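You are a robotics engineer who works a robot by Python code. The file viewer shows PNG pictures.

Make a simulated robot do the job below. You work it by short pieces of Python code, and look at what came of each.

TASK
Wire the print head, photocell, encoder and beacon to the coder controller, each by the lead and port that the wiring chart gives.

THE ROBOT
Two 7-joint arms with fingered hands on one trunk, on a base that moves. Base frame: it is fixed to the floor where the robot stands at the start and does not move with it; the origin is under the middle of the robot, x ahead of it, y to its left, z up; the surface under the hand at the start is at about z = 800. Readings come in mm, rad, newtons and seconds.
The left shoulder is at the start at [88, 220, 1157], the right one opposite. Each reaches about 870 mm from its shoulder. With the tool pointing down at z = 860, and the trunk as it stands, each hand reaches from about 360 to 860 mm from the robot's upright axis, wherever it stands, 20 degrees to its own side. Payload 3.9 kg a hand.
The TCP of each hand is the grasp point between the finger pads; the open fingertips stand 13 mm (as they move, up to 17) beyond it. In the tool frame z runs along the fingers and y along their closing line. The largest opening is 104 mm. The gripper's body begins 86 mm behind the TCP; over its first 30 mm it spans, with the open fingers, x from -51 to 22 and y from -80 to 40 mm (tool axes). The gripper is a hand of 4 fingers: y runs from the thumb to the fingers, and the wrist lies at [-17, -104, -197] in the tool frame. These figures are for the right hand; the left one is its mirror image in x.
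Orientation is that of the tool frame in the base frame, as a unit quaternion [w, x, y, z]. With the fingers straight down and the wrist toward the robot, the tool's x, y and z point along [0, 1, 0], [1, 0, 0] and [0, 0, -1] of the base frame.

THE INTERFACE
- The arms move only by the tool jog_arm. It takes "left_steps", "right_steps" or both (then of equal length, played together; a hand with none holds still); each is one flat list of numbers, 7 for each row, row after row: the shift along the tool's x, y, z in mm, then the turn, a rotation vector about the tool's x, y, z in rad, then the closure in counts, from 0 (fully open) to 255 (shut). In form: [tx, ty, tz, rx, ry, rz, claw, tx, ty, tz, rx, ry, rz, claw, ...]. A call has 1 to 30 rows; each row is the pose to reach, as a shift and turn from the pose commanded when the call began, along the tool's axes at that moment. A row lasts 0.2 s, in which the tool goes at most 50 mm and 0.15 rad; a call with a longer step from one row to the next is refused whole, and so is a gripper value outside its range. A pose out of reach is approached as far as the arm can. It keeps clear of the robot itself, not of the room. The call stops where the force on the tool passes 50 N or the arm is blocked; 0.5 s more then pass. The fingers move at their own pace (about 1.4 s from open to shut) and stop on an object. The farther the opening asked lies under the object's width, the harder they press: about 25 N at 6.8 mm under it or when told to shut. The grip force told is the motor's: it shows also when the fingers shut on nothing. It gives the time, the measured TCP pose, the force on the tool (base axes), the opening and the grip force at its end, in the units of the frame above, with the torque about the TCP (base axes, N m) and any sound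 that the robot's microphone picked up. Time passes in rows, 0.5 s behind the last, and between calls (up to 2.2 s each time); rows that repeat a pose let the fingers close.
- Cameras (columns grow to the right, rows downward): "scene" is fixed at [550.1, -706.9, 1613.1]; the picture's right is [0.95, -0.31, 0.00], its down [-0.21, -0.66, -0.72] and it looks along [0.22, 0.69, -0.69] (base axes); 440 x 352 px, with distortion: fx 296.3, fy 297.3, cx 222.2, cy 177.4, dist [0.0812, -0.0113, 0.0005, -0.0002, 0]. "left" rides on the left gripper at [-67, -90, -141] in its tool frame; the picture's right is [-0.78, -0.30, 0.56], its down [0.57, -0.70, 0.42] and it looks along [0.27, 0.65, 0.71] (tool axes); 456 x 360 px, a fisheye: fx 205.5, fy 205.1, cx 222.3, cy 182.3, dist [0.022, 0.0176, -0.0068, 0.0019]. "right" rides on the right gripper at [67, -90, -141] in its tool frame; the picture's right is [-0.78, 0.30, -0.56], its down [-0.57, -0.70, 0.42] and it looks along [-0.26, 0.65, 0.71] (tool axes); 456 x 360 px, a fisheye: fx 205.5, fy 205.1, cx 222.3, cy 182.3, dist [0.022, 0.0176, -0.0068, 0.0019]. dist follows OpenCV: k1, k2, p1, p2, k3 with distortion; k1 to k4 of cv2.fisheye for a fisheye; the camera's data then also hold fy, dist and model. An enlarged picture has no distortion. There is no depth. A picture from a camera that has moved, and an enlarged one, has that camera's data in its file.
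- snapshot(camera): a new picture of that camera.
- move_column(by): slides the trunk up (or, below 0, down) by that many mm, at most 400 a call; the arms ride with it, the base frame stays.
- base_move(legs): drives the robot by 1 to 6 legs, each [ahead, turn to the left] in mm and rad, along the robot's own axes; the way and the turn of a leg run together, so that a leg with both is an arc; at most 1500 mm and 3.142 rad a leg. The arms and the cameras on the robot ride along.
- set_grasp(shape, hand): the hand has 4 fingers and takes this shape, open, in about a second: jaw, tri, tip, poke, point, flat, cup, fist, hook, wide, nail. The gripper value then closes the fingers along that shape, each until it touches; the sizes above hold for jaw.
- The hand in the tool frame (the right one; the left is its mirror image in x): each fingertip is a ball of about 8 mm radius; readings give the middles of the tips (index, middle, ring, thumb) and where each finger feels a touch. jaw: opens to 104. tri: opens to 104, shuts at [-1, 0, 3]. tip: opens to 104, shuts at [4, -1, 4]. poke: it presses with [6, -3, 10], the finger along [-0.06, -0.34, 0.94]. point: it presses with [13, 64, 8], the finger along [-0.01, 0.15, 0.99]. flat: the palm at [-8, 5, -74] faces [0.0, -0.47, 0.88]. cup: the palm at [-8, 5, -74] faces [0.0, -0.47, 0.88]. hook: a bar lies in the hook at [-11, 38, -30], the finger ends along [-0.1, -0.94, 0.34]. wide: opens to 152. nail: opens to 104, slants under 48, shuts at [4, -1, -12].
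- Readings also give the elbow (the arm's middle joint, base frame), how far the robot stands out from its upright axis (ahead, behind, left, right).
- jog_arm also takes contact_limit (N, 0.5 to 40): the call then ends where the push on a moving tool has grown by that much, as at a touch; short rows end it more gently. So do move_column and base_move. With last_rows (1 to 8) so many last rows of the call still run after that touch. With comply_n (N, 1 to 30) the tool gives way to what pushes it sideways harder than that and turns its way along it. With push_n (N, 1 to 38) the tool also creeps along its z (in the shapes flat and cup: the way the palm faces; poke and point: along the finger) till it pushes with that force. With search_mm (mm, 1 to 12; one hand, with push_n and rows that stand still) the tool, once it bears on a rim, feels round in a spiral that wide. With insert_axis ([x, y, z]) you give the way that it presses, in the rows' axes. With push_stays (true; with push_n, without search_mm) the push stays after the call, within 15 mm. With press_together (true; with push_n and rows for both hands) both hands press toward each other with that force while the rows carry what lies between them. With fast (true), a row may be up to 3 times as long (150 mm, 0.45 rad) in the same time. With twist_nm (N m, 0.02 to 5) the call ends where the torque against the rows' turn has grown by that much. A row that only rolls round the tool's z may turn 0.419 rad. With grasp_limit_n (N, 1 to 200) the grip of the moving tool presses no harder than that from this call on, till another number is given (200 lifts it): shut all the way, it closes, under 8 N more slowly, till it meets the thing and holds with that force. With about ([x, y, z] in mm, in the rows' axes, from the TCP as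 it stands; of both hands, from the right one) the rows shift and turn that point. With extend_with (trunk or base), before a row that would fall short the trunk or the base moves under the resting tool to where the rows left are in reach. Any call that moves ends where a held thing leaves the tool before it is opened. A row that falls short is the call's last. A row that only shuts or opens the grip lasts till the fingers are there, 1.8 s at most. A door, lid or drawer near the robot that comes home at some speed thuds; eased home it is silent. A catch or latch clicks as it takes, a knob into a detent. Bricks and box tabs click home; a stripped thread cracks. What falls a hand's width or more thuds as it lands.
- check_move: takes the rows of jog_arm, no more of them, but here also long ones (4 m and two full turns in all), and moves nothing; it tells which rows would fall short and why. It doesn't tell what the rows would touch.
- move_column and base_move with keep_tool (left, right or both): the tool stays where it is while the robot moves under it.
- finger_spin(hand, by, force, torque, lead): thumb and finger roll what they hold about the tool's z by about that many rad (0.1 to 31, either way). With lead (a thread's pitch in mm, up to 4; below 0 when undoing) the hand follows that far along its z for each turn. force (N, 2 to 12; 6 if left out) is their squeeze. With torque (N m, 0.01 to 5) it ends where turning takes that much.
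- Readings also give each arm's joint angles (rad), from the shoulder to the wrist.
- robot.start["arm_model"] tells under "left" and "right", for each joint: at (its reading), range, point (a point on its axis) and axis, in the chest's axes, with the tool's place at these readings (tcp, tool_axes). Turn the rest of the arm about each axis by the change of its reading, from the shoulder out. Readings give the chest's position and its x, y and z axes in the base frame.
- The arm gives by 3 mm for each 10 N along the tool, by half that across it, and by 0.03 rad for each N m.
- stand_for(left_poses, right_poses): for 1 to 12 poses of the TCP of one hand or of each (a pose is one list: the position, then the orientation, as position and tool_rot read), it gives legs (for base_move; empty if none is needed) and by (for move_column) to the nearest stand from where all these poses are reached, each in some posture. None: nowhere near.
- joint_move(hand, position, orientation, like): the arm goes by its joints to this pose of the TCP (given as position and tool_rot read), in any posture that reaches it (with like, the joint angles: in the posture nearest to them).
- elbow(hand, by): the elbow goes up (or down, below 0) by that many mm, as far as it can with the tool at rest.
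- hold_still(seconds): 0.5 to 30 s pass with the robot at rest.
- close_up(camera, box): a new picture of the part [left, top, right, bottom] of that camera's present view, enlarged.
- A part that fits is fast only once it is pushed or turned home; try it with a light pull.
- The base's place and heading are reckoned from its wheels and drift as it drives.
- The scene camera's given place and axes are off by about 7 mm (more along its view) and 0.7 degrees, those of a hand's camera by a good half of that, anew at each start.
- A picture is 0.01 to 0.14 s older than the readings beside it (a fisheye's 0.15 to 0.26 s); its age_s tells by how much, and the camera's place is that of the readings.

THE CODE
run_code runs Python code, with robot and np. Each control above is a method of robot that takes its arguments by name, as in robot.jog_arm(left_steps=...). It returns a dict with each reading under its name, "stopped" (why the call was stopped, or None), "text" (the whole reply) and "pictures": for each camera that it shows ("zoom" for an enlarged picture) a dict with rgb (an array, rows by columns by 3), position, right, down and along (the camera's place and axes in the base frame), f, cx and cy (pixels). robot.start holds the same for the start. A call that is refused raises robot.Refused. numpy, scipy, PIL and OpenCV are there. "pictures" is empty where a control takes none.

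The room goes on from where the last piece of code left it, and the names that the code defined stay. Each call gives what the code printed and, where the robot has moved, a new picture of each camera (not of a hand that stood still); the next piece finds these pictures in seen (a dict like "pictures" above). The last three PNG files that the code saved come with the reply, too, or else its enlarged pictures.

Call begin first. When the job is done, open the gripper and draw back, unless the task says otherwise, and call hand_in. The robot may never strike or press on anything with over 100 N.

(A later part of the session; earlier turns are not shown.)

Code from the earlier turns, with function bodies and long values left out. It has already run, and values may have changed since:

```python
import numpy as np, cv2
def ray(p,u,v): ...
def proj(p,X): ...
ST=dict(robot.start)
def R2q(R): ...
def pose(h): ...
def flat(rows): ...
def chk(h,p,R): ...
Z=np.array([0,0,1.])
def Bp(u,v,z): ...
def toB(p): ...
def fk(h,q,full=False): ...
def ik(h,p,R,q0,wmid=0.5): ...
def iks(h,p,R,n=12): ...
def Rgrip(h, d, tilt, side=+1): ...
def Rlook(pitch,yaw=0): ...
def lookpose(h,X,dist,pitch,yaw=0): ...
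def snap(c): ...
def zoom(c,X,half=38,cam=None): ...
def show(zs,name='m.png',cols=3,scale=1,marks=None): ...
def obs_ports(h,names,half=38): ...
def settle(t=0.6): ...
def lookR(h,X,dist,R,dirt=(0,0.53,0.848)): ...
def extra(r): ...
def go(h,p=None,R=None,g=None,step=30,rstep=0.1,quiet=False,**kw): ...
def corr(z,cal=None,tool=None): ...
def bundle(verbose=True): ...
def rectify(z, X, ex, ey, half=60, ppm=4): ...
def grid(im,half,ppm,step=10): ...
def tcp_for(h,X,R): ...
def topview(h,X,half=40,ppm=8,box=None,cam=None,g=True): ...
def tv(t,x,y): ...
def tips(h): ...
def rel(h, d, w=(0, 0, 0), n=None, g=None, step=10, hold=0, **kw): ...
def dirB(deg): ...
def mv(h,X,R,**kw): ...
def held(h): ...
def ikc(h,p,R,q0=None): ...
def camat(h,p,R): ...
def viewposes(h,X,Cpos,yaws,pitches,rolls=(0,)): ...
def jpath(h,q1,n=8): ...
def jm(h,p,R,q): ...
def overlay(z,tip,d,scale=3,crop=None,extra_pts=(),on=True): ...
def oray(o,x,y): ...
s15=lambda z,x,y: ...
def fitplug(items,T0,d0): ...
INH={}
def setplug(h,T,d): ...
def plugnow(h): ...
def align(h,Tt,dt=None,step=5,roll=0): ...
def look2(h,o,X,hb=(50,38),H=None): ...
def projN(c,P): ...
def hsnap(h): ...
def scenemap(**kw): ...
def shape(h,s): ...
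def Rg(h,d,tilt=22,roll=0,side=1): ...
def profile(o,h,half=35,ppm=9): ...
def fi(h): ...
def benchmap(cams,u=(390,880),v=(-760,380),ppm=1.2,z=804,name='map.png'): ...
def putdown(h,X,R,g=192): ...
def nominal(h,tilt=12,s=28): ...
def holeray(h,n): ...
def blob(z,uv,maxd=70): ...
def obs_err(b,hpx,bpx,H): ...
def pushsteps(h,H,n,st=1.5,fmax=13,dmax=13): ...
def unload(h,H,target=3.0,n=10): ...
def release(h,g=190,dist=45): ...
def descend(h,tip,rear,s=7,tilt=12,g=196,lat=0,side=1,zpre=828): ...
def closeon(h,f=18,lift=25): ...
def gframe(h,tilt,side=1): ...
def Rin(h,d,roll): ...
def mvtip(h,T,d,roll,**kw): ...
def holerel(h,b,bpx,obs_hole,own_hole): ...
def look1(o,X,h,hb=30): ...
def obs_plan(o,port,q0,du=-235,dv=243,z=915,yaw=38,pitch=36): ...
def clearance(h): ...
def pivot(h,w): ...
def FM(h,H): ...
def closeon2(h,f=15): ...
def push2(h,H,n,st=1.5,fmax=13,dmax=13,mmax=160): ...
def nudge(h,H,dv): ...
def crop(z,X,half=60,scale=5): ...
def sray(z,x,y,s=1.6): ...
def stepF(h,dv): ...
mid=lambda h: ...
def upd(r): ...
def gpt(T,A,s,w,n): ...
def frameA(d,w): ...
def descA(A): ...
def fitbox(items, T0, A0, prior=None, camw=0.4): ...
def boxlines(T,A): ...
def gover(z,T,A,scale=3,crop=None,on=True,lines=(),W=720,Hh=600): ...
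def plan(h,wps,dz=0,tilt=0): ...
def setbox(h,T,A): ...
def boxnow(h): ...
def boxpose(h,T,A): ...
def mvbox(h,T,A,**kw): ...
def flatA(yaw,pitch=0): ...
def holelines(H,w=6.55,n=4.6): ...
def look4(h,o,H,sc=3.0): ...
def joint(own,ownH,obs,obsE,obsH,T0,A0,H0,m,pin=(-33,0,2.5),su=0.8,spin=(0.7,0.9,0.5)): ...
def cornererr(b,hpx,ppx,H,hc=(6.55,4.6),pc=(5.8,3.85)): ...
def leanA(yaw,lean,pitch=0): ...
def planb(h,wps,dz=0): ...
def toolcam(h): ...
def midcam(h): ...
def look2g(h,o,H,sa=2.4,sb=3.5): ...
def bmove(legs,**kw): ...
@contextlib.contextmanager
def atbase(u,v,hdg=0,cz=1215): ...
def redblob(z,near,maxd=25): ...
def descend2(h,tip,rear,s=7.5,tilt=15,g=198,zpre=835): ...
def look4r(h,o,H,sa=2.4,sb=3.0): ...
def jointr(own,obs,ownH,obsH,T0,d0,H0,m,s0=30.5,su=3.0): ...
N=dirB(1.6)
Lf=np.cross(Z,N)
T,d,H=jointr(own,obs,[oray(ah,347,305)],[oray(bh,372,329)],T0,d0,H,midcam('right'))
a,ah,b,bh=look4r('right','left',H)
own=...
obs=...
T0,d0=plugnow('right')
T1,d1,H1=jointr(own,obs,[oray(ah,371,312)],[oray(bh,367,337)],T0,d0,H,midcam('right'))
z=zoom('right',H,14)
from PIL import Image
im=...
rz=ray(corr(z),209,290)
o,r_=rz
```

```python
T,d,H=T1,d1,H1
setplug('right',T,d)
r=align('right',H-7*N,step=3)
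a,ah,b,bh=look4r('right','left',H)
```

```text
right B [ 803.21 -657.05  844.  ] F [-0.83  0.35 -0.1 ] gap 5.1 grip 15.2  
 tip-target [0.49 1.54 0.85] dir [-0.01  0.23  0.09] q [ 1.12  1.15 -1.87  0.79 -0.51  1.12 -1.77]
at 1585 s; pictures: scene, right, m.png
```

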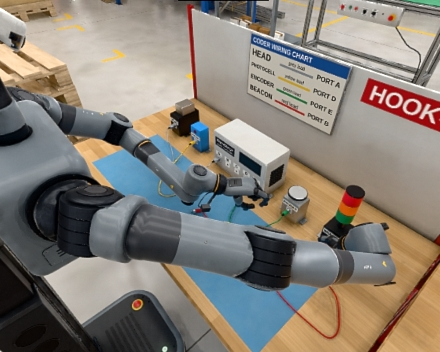

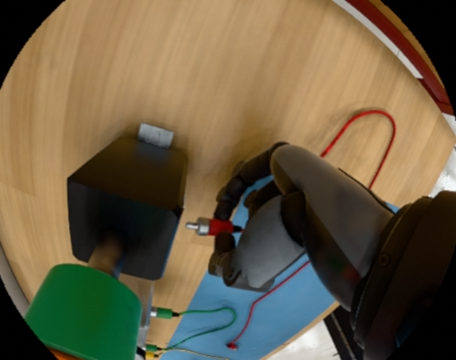

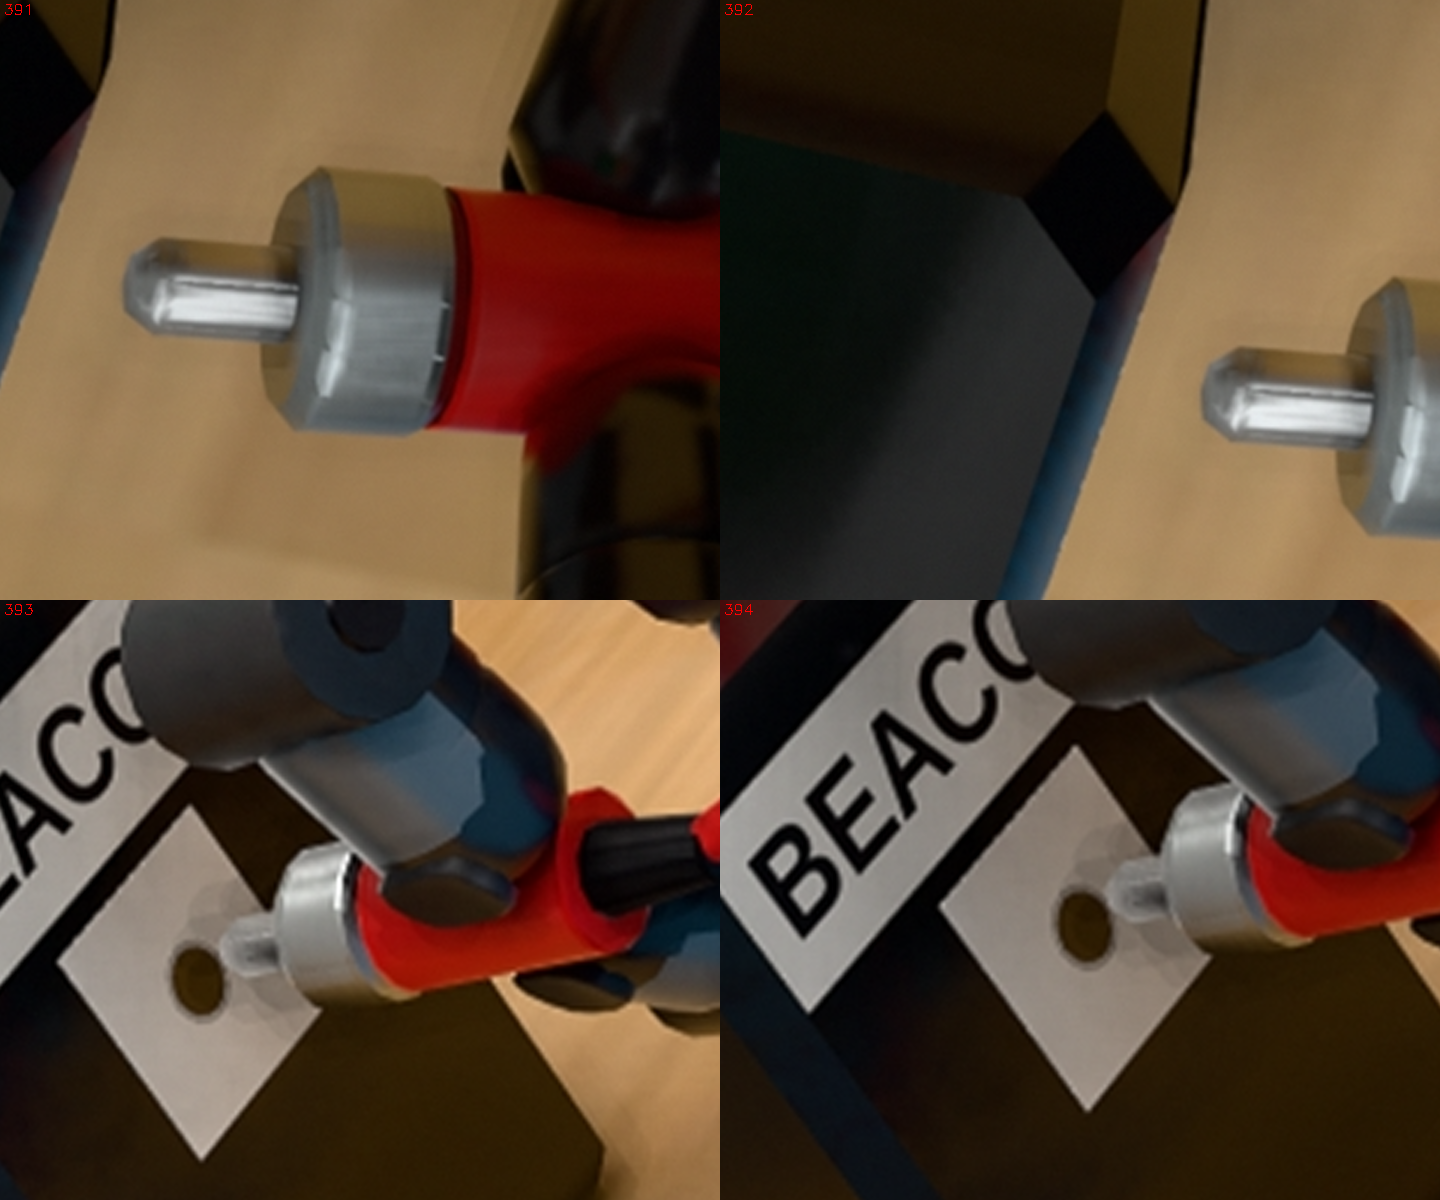

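```python
own=[(oray(a,171,286),'p',2.5),(oray(a,240,243),'e','pin'),(oray(a,230,337),'e','pin'),(oray(a,390,172),'e','col'),(oray(a,360,434),'e','col'),(oray(a,490,190),'e','body'),(oray(a,480,432),'e','body')]
obs=[(oray(b,249,347),'p',2.5),(oray(b,330,243),'e','col'),(oray(b,380,402),'e','col'),(oray(b,480,377),'e','body'),(oray(b,580,358),'e','body')]
T0,d0=plugnow('right')
cpos=np.array(corr(a['z'])['position']); rH=(cpos,(H-cpos)/np.linalg.norm(H-cpos))
T1,d1,H1=jointr(own,obs,[rH],[oray(b,198,381)],T0,d0,H,midcam('right'))
print(toB(T0), ST['right_fingertips'], [k for k in ST if 'touch' in k], ST.get('right_touch'))
z2=zoom('scene',Bp(600,-700,800),110); z3=zoom('left',Bp(700,-750,830),90)
show([z2,z3],cols=2)
```

```text
tip [ 835.33 -662.8   854.92] yaw 4.3 pitch 6.7 H [ 843.13 -664.72  851.91] off [-0.5  -1.4   2.15] pinch [-30.69  -4.65  -3.8 ] rms 0.50 tip-H [-7.75  2.13  3.01]
[ 836.71 -663.26  852.74] [[7.9, 8.3, -11.6], [-11.0, -2.0, -58.4], [-29.7, -3.7, -63.7], [-1.1, -14.1, -13.2]] ['right_touch'] [[6.5, 3.7, -11.4], None, None, [0.1, -9.5, -12.7]]
at 1585 s; pictures: m.png
```

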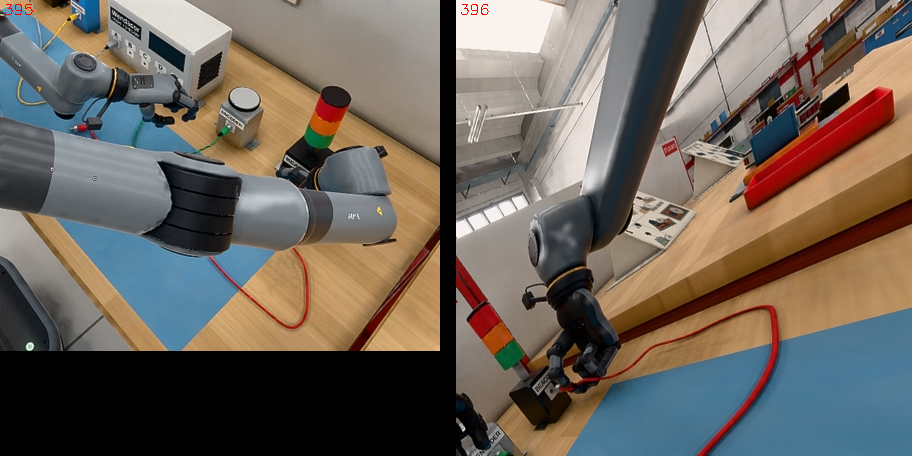

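```python
T,d=T1,d1; H=H1
print(INH['right']); setplug('right',T,d); print(INH['right'],clearance('right'))
r=align('right',H-8*N,step=2)
a,ah,b,bh=look4r('right','left',H)
```

```text
(array([ 32.69, -12.78,  -2.2 ]), array([ 0.94, -0.26,  0.24]))
(array([ 31.01, -14.53,  -3.22]), array([ 0.89, -0.39,  0.24])) {'ip': 1.6, 'mcp': 0.7}
right B [ 803.29 -658.39  842.9 ] F [0.3 0.2 0.2] gap 5.1 grip 15.0  
 tip-target [ 0.78 -1.31 -1.95] dir [ 0.   -0.07  0.37] q [ 1.14  1.09 -1.9   0.7  -0.51  1.22 -1.66]
at 1587 s; pictures: scene, right, m.png
```

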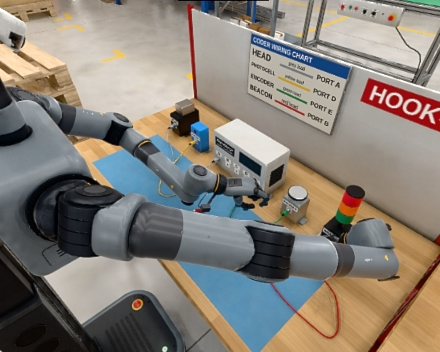

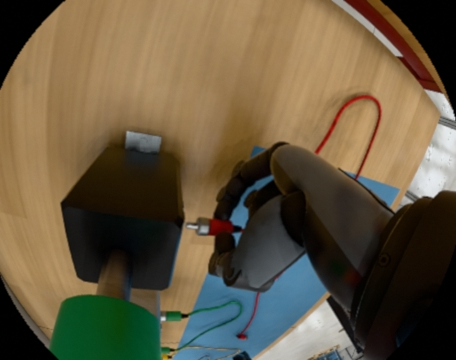

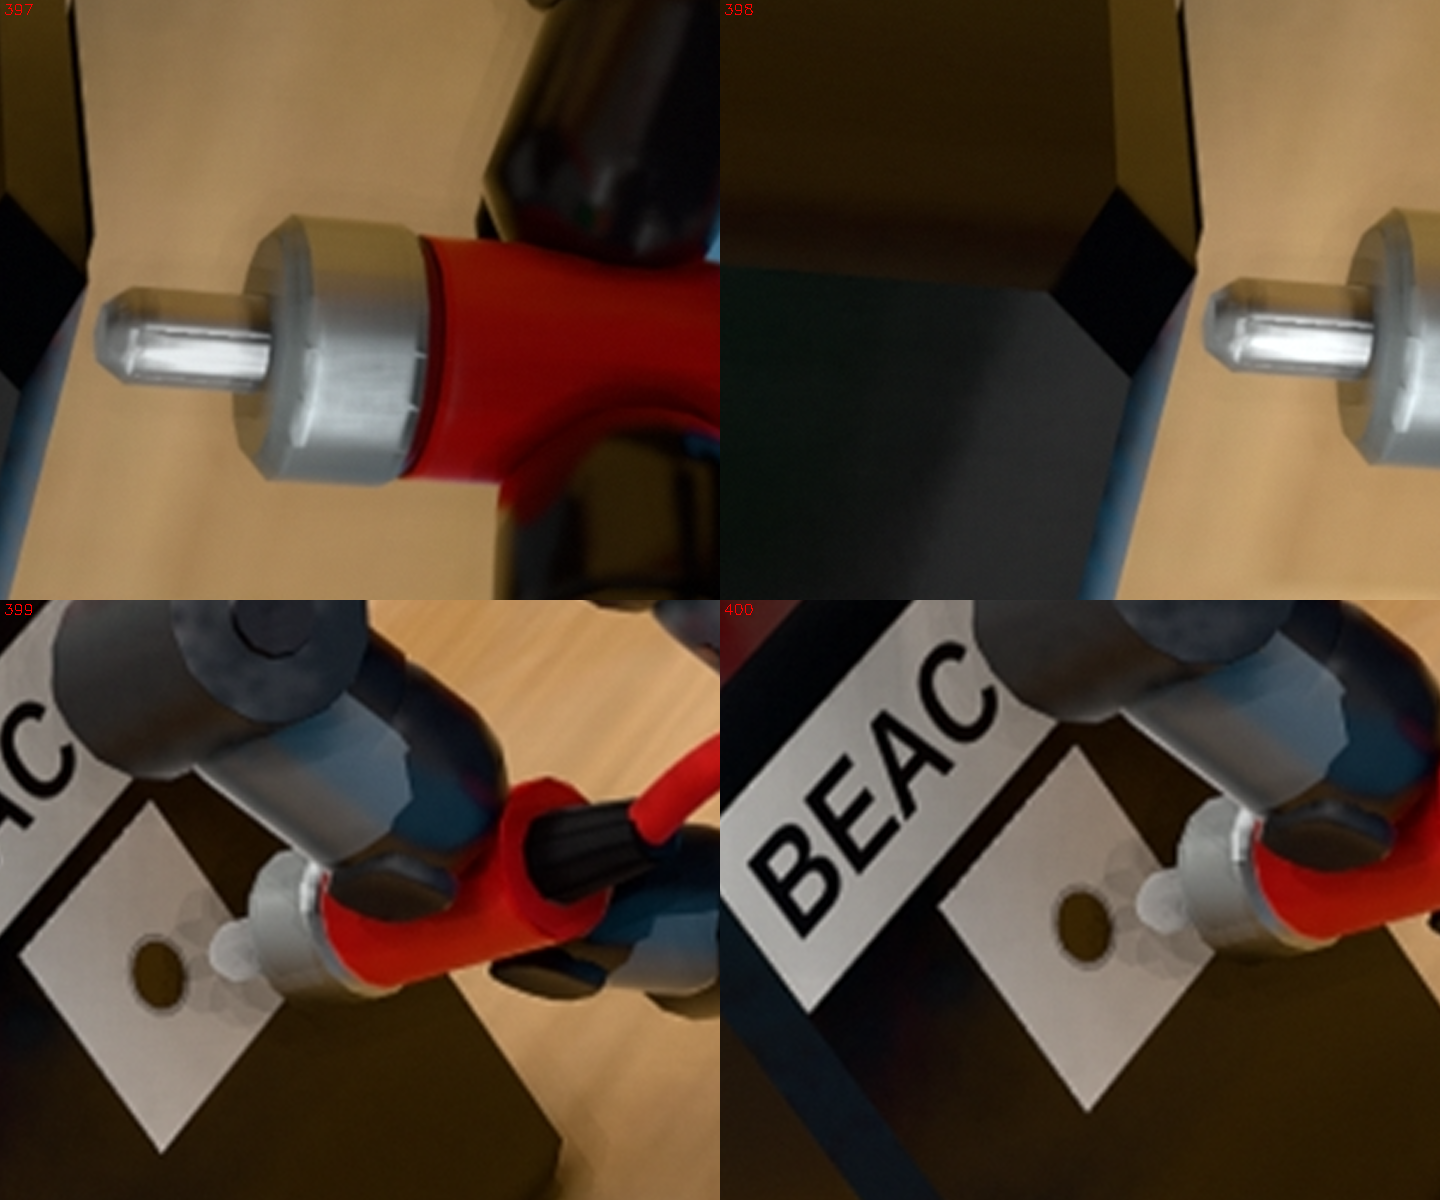

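```python
own=[(oray(a,143,335),'p',2.5),(oray(a,210,292),'e','pin'),(oray(a,200,387),'e','pin'),(oray(a,360,220),'e','col'),(oray(a,330,484),'e','col'),(oray(a,470,239),'e','body'),(oray(a,460,481),'e','body')]
obs=[(oray(b,239,351),'p',2.5),(oray(b,290,249),'e','col'),(oray(b,365,396),'e','col'),(oray(b,460,367),'e','body'),(oray(b,540,345),'e','body')]
T0,d0=plugnow('right')
cpos=np.array(corr(a['z'])['position']); rH=(cpos,(H-cpos)/np.linalg.norm(H-cpos))
T1,d1,H1=jointr(own,obs,[rH],[oray(b,159,373)],T0,d0,H,midcam('right'))
print(toB(T0))
```

```text
tip [ 835.86 -664.56  852.38] yaw -0.1 pitch 0.2 H [ 843.25 -664.92  852.27] off [ 0.09 -1.23  2.27] pinch [-30.87  -2.7    0.17] rms 0.50 tip-H [-7.38  0.56  0.11]
[ 835.91 -666.25  849.96]
at 1587 s; pictures: none, as the robot has not moved
```

```python
T,d,H=T1,d1,H1; setplug('right',T,d)
r=rel('right',5*N-0.5*Lf-0.1*Z,step=0.8,hold=2,contact_limit=2.5); settle(0.6)
print(np.c_[N,Lf,Z].T@(plugnow('right')[0]-H))
a,ah,b,bh=look4r('right','left',H)
```

```text
right B [ 808.49 -659.2   842.7 ] F [-0.11  0.26 -0.4 ] gap 5.1 grip 15.1  
[-2.16 -0.53  0.11]
at 1589 s; pictures: scene, right, m.png
```

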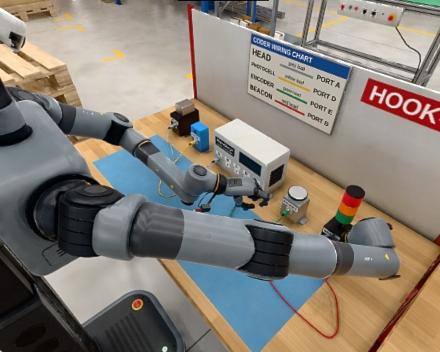

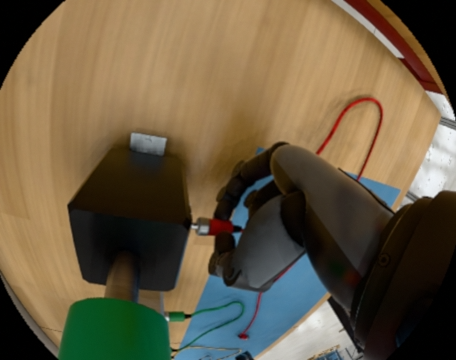

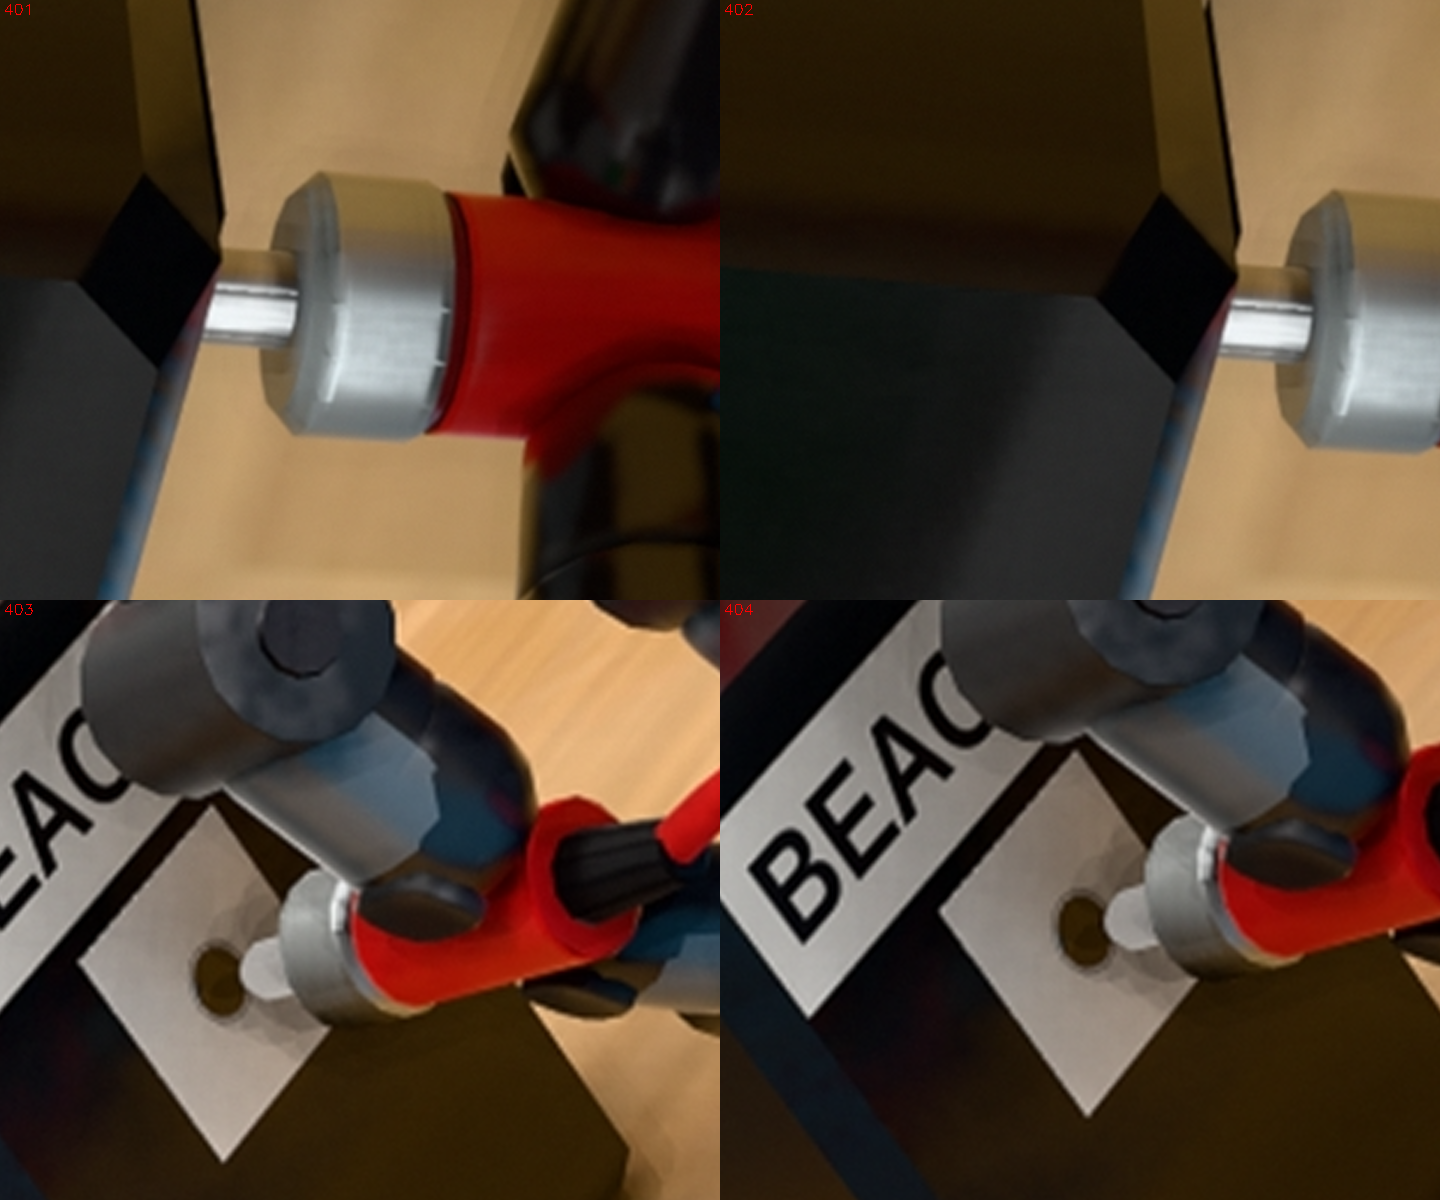

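```python
own=[(oray(a,171,296),'p',2.5),(oray(a,250,249),'e','pin'),(oray(a,230,345),'e','pin'),(oray(a,390,177),'e','col'),(oray(a,360,438),'e','col'),(oray(a,490,195),'e','body'),(oray(a,480,436),'e','body')]
obs=[(oray(b,269,369),'p',2.5),(oray(b,320,268),'e','col'),(oray(b,397,415),'e','col'),(oray(b,490,387),'e','body'),(oray(b,570,364),'e','body')]
T0,d0=plugnow('right')
cpos=np.array(corr(a['z'])['position']); rH=(cpos,(H-cpos)/np.linalg.norm(H-cpos))
T1,d1,H1=jointr(own,obs,[rH],[oray(b,219,382)],T0,d0,H,midcam('right'))
Bm=np.c_[N,Lf,Z]
def hit(rr,s):
    o,r_=rr; t=((H+s*N-o)@N)/(r_@N); return o+t*r_
hh=hit(oray(b,219,382),0)
for dep in(-1.5,-2.2,-3): print(dep,Bm.T@(hit(oray(b,269,369),dep-2.5)-hh))
```

```text
tip [ 839.6  -665.26  852.78] yaw 0.6 pitch 0.6 H [ 843.37 -665.39  852.85] off [-0.3  -1.88  3.13] pinch [-30.81  -3.11   0.26] rms 0.57 tip-H [-3.76  0.23 -0.07]
-1.5 [-4.   -1.96 -1.19]
-2.2 [-4.7  -1.27 -0.86]
-3 [-5.5  -0.49 -0.48]
at 1589 s; pictures: none, as the robot has not moved
```

```python
r=rel('right',7*N+0.4*Lf+0.3*Z,step=0.8,hold=2,contact_limit=2.5); settle(0.6)
print(np.c_[N,Lf,Z].T@(plugnow('right')[0]-H), toB(ST['right_mean force']))
a,ah,b,bh=look4r('right','left',H)
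```

```text
right B [ 811.98 -657.66  843.6 ] F [-1.09  0.25 -1.  ] gap 5.1 grip 15.4 stopped in row 11 (right hand): the force on the tool changed by as much as was asked; the commanded pose now lies on the row's line, as far along as the tool got ["stopped in row 11 (right hand): the force on the tool changed by as much as was asked; the commanded pose now lies on the row's line, as far along as the tool got"]
[1.41 0.93 0.99] [-1.17 -0.61 -0.44]
at 1593 s; pictures: scene, right, m.png
```

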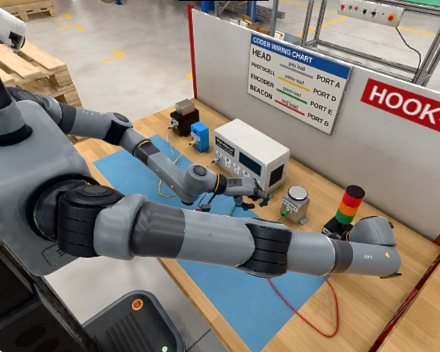

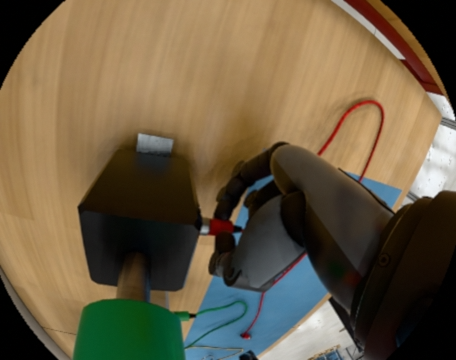

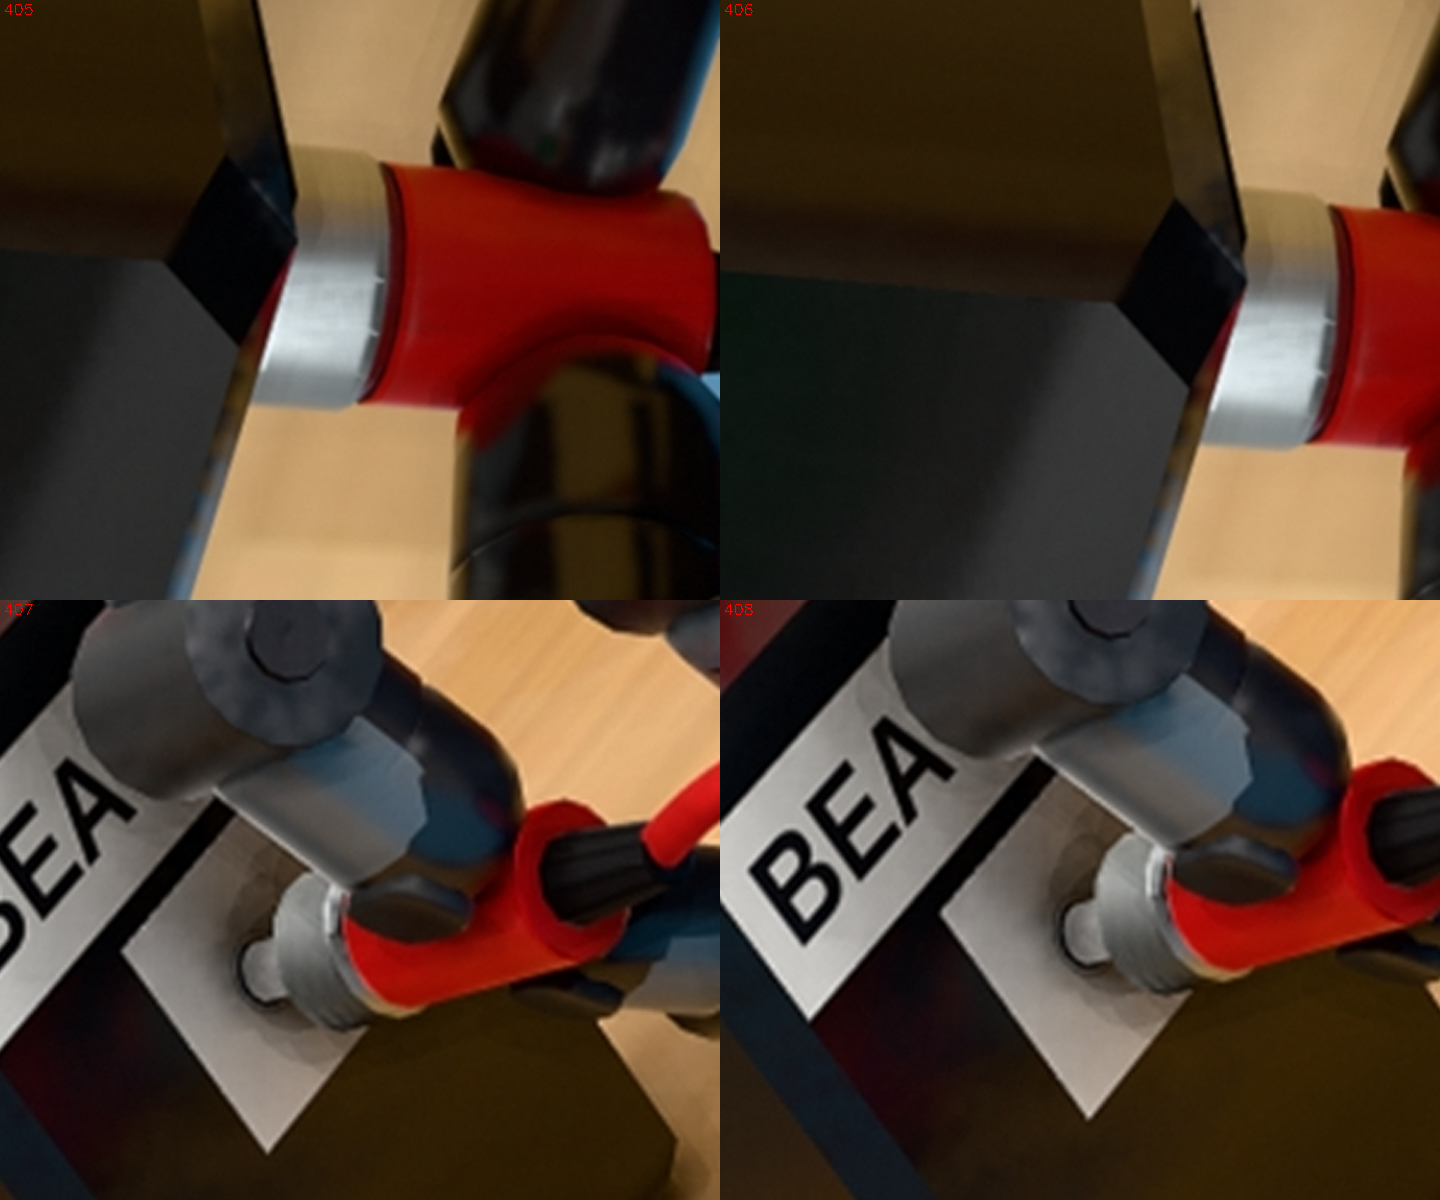

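```python
pushsteps('right',H,1,st=1.2,fmax=6)
r=rel('right',[0,0,0],n=1,hold=3,grasp_limit_n=22)
pushsteps('right',H,6,st=1.5,fmax=13,dmax=13)
a,ah,b,bh=look4r('right','left',H)
```

```text
tip-H [1.44 1.13 0.75] F [-2.38 -0.61 -0.26] gap 5.1 grip 15.3  
right B [ 812.38 -657.5   843.2 ] F [-1.21 -0.79 -1.1 ] gap 4.0 grip 22.1  
tip-H [ 3.91  0.49 -0.48] F [-3.69 -0.97 -0.9 ] gap 4.0 grip 21.9  
tip-H [ 5.92 -0.62  0.48] F [-5.09 -0.9  -1.27] gap 3.9 grip 22.2  
tip-H [ 6.4  -0.5  -0.82] F [-6.38 -1.31 -1.1 ] gap 3.9 grip 21.9  
tip-H [ 6.08 -0.57 -0.23] F [-8.04 -0.99 -1.53] gap 4.1 grip 22.3  
tip-H [ 7.49 -0.6  -0.58] F [-8.86 -2.01 -1.84] gap 4.0 grip 21.9  
tip-H [ 8.32 -0.95  0.62] F [-11.16  -0.79  -0.95] gap 4.0 grip 22.6
at 1601 s; pictures: scene, right, m.png
```

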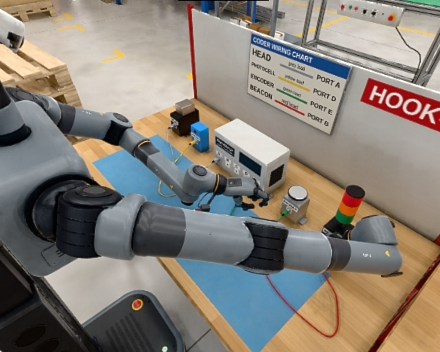

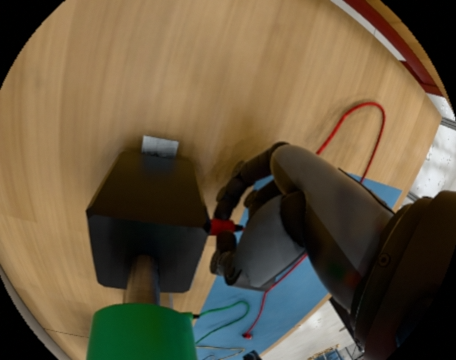

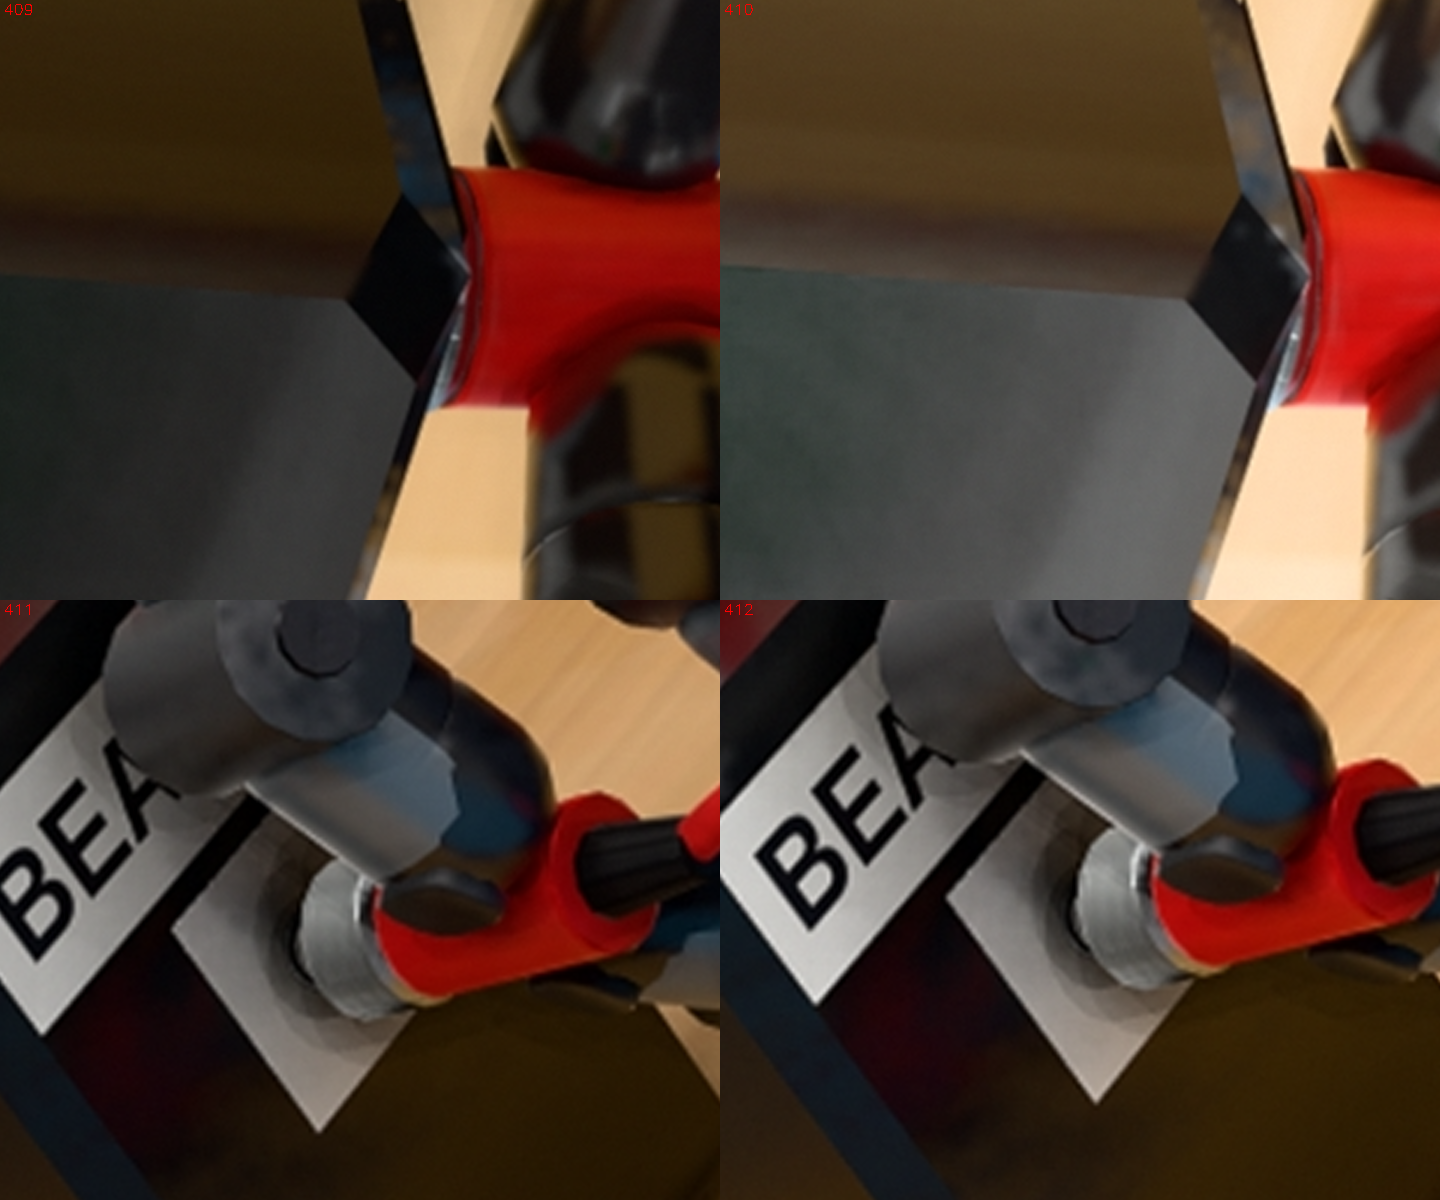

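```python
pushsteps('right',H,6,st=1.5,fmax=19,dmax=15)
print(ST['right_touch'])
a,ah,b,bh=look4r('right','left',H)
```

```text
tip-H [10.93  0.89  0.11] F [-9.11 -1.48  0.04] gap 4.0 grip 22.3  ['heard: snap']
[[4.8, 3.6, -9.5], None, None, [-0.3, -8.7, -11.5]]
at 1602 s; pictures: scene, m.png
```

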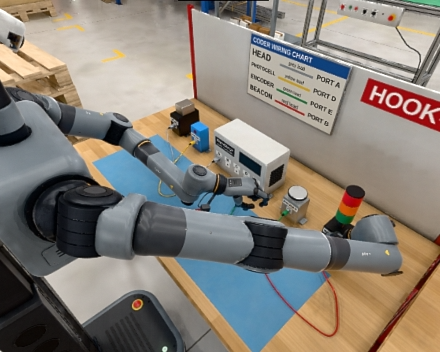

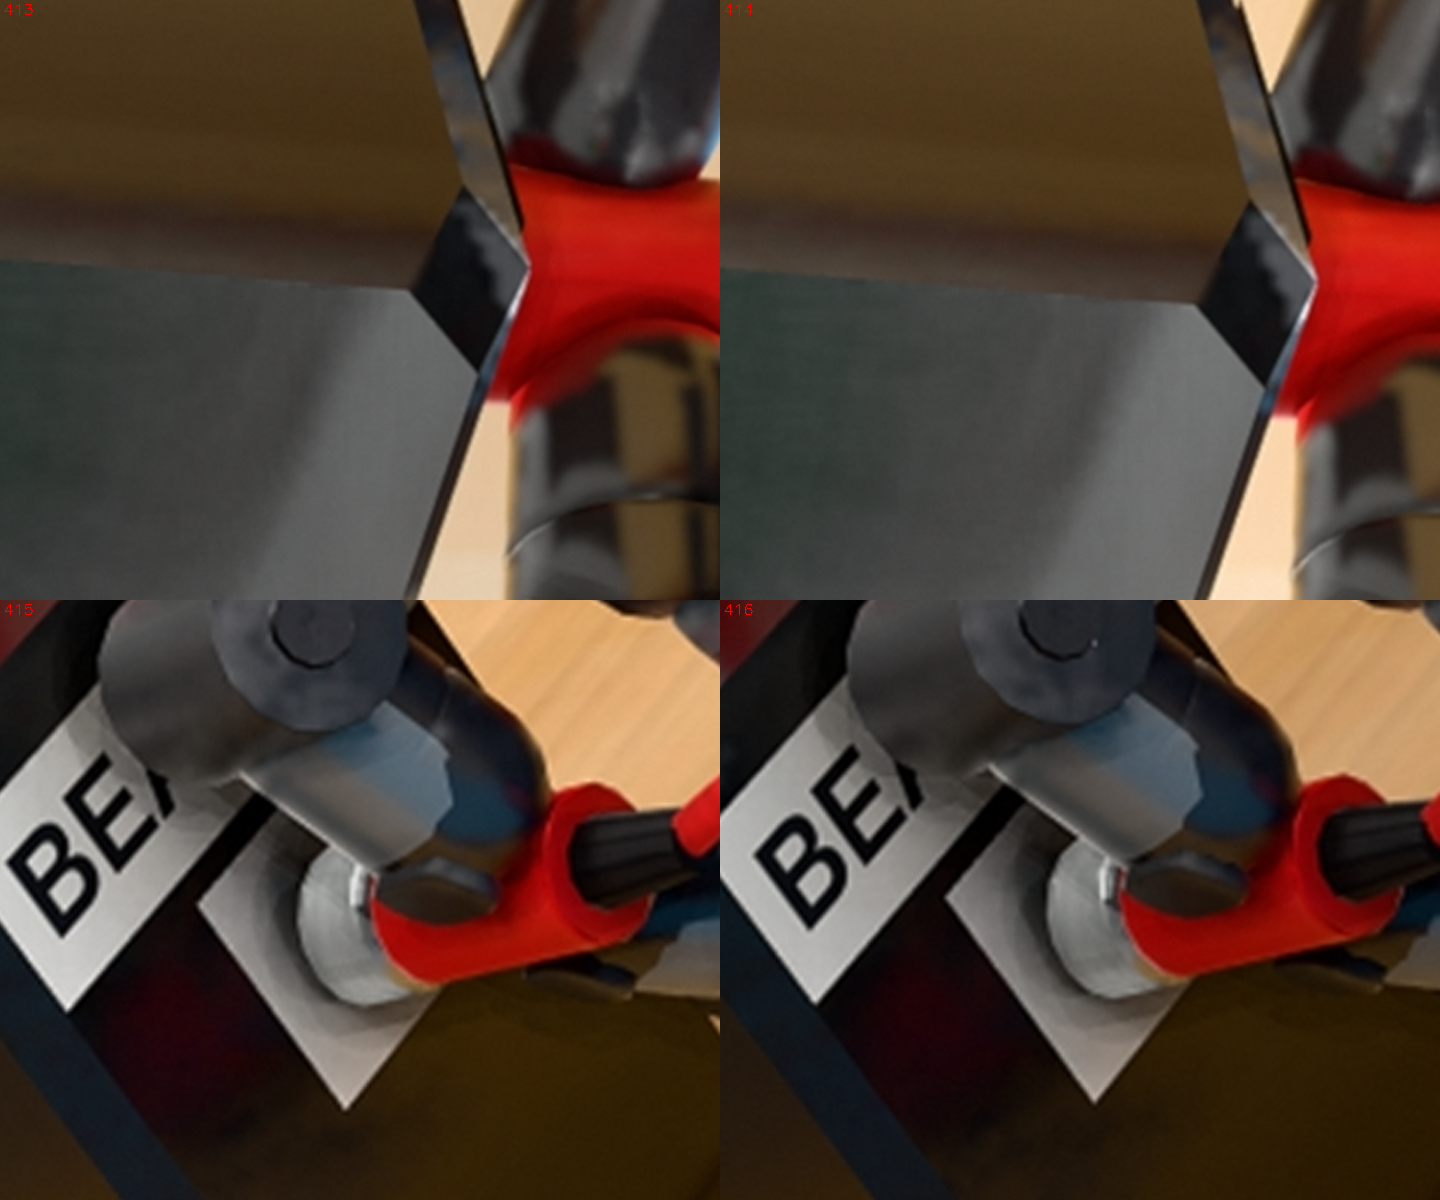

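```python
pushsteps('right',H,1,st=1.0,fmax=19,dmax=15)
unload('right',H,3.0)
z=zoom('left',H,25); show([z],cols=1)
```

```text
tip-H [12.41  0.04 -0.69] F [-10.99  -1.49   0.26] gap 4.0 grip 22.2  
 back -2.0 tip-H [12.1   0.07 -0.49] F [-6.85 -1.03 -0.17] 
 back -2.0 tip-H [10.58 -0.13 -0.35] F [-2.63 -1.31 -0.86] 
 back -1.4 tip-H [10.23  0.32 -0.03] F [-1.53 -0.69 -0.48] 
 back -1.1 tip-H [9.34 2.33 0.81] F [ 2.55 -0.45  0.97]
at 1608 s; pictures: scene, m.png
```

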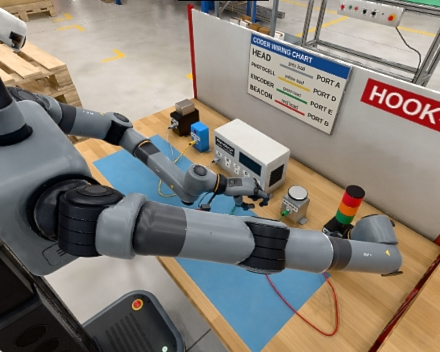

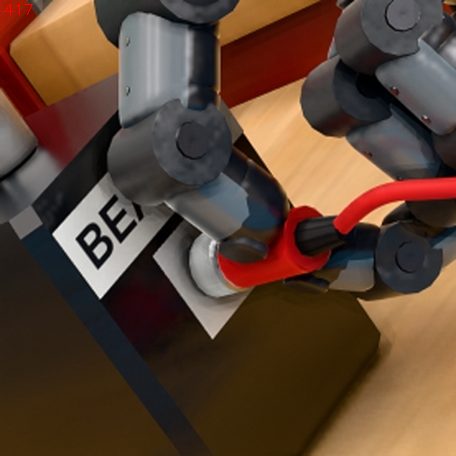

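```python
r=rel('right',0.5*N,n=1,hold=3,grasp_limit_n=8)
r=rel('right',[0,0,0],n=1,hold=3,grasp_limit_n=3)
r=rel('right',-1.0*N,n=1,hold=3,g=205)
r=rel('right',-1.0*N,n=1,hold=3,g=196)
print(ST['right_touch'],ST['right_fingertips'])
z=zoom('left',H,30); z2=zoom('right',H-20*N,60); show([z,z2],cols=2)
```

```text
right B [ 819.74 -657.06  843.5 ] F [ 1.05 -1.1   0.3 ] gap 5.3 grip 8.5  
right B [ 819.83 -657.1   843.4 ] F [ 0.72 -1.62  0.8 ] gap 5.4 grip 3.4  
right B [ 819.1  -657.55  842.8 ] F [0.62 0.93 0.1 ] gap 21.1 grip 0.0  
right B [ 818.94 -658.68  842.1 ] F [ 0.62  0.17 -0.1 ] gap 23.4 grip 0.1  
Traceback (most recent call last):
  File "code278", line 5, in <module>
    print(ST['right_touch'],ST['right_fingertips'])
          ~~^^^^^^^^^^^^^^^
KeyError: 'right_touch'
at 1612 s; pictures: scene, right
```

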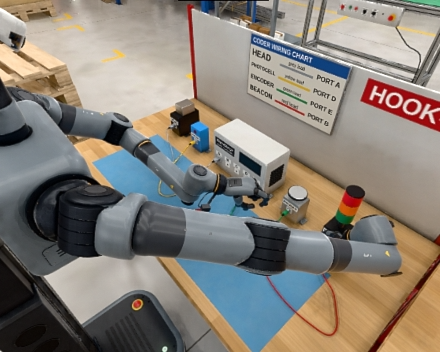

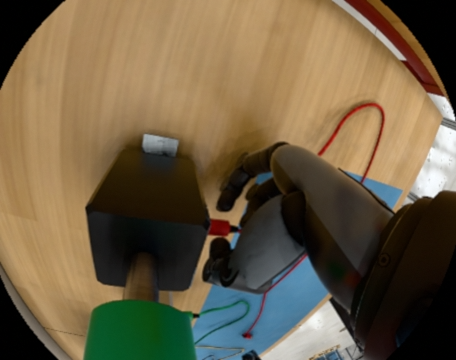

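```python
p,R=pose('right'); zt=R[:,2]; print(toB(zt))
up=-zt-N*(-zt@N); up/=np.linalg.norm(up)
r=rel('right',25*up-5*N,step=3,contact_limit=3)
z=zoom('left',H,50); z2=zoom('right',H-20*N,70); show([z,z2],cols=2)
```

```text
[ 0.22  0.82 -0.53]
right B [ 813.69 -678.3   856.7 ] F [ 0.5  -0.11  0.4 ] gap 23.4 grip 0.1
at 1614 s; pictures: scene, right, m.png
```

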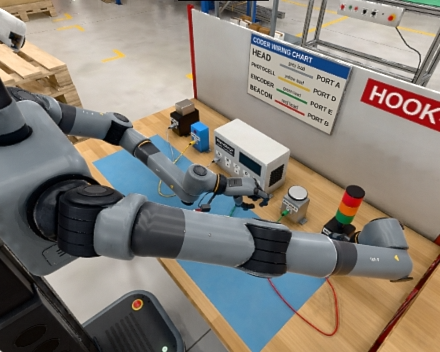

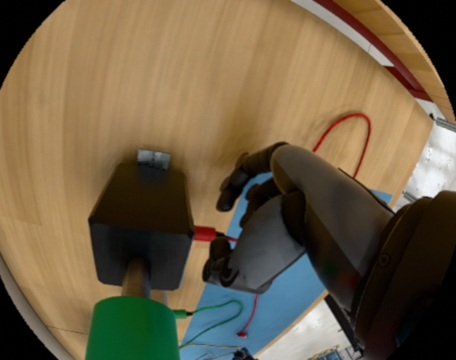

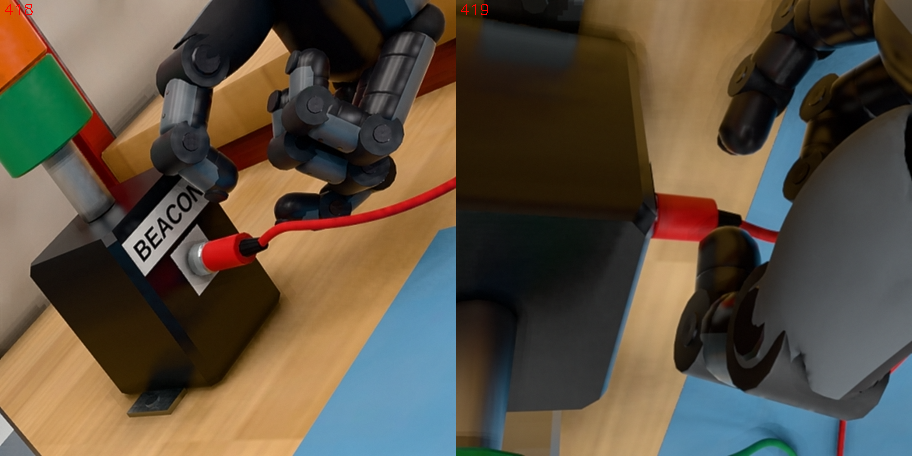

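```python
r=rel('right',25*up-8*N+10*Z,step=6,contact_limit=4)
r=rel('right',-70*N+90*Z,step=20)
```

```text
right B [ 807.01 -699.48  881.  ] F [-0.24  0.21  0.  ] gap 23.4 grip 0.1  
right B [ 736.05 -701.81  970.7 ] F [0.26 0.87 0.3 ] gap 23.4 grip 0.1  
at 1618 s; pictures: scene, right
```

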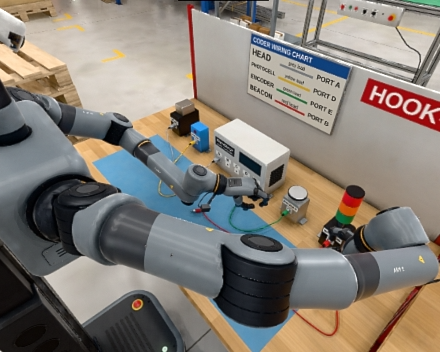

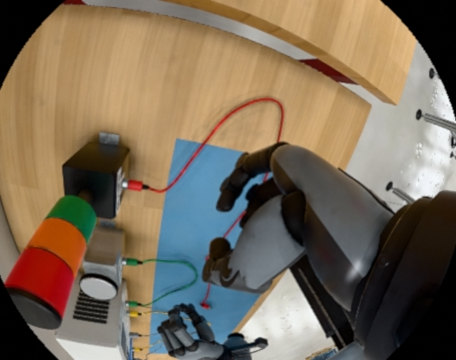

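```python
PB=Bp(834,-196,850)
p,R,q=obs_plan('left',PB,[0.3,0.8,-0.9,1.8,-0.4,-0.3,1.2],-270,260,975,38,32)
print(toB(pose('left')[0]),ST['left_joint angles']); jpath('left',q)
```

```text
tcp [724.27  23.81 903.12] [-0.11  1.34 -0.49  1.85 -0.04  0.27  1.07] e 0.0 m 0.67 [288.89 146.05]
[ 737.29 -457.77  902.3 ] [0.901, 0.401, -1.443, 1.602, -0.346, -0.74, 1.531]
  tcp [ 737. -459.  903.] cam [ 576. -419.  974.] wrist [ 595. -327. 1013.] elb [ 507.    5. 1054.]
  tcp [ 765. -390.  883.] cam [ 609. -353.  966.] wrist [ 627. -259.  999.] elb [ 478.   51. 1038.]
  tcp [ 782. -313.  866.] cam [ 629. -278.  955.] wrist [ 645. -182.  984.] elb [ 442.   94. 1030.]
  tcp [ 789. -231.  855.] cam [ 636. -199.  946.] wrist [ 649. -102.  972.] elb [ 403.  134. 1032.]
  tcp [ 784. -151.  853.] cam [ 629. -121.  941.] wrist [641. -24. 968.] elb [ 362.  168. 1044.]
  tcp [769. -78. 861.] cam [612. -48. 944.] wrist [624.  48. 974.] elb [ 324.  196. 1066.]
  tcp [748. -18. 878.] cam [589.  14. 956.] wrist [603. 109. 990.] elb [ 291.  218. 1097.]
  tcp [724.  24. 903.] cam [564.  64. 975.] wrist [ 583.  156. 1014.] elb [ 266.  233. 1134.]
at 1618 s; pictures: none, as the robot has not moved
```

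```python
pO,RO,qO=p,R,q
r=go('left',Bp(690,-400,965),step=20)
r=go('left',Bp(690,-200,975),RO,step=25) if r['ok'] else None
r=go('left',Bp(690,30,960),RO,step=25) if r and r['ok'] else None
scenemap(v=(-900,300))
```

```text
left B [ 689.98 -398.32  963.8 ] err 2.1 0.000 F [ 2.11 -0.14  0.9 ] gap 15.9 grip 0.0 q [ 0.9   0.66 -1.42  2.03 -0.25 -0.9   1.45] elb [ 499.   74. 1080.]  
left B [ 689.88 -198.53  974.3 ] err 1.6 0.004 F [ 0.63 -0.05 -0.2 ] gap 15.9 grip 0.1 q [ 0.6   1.35 -1.19  2.27 -0.43 -0.43  1.64] elb [ 376.  221. 1162.]  
left B [690.78  26.95 960.2 ] err 3.2 0.007 F [ 0.11  0.5  -0.2 ] gap 15.9 grip 0.0 q [-0.39  1.27 -0.07  1.92 -0.61  0.4   1.63] elb [ 218.  229. 1133.]
at 1624 s; pictures: scene, left, map.png
```

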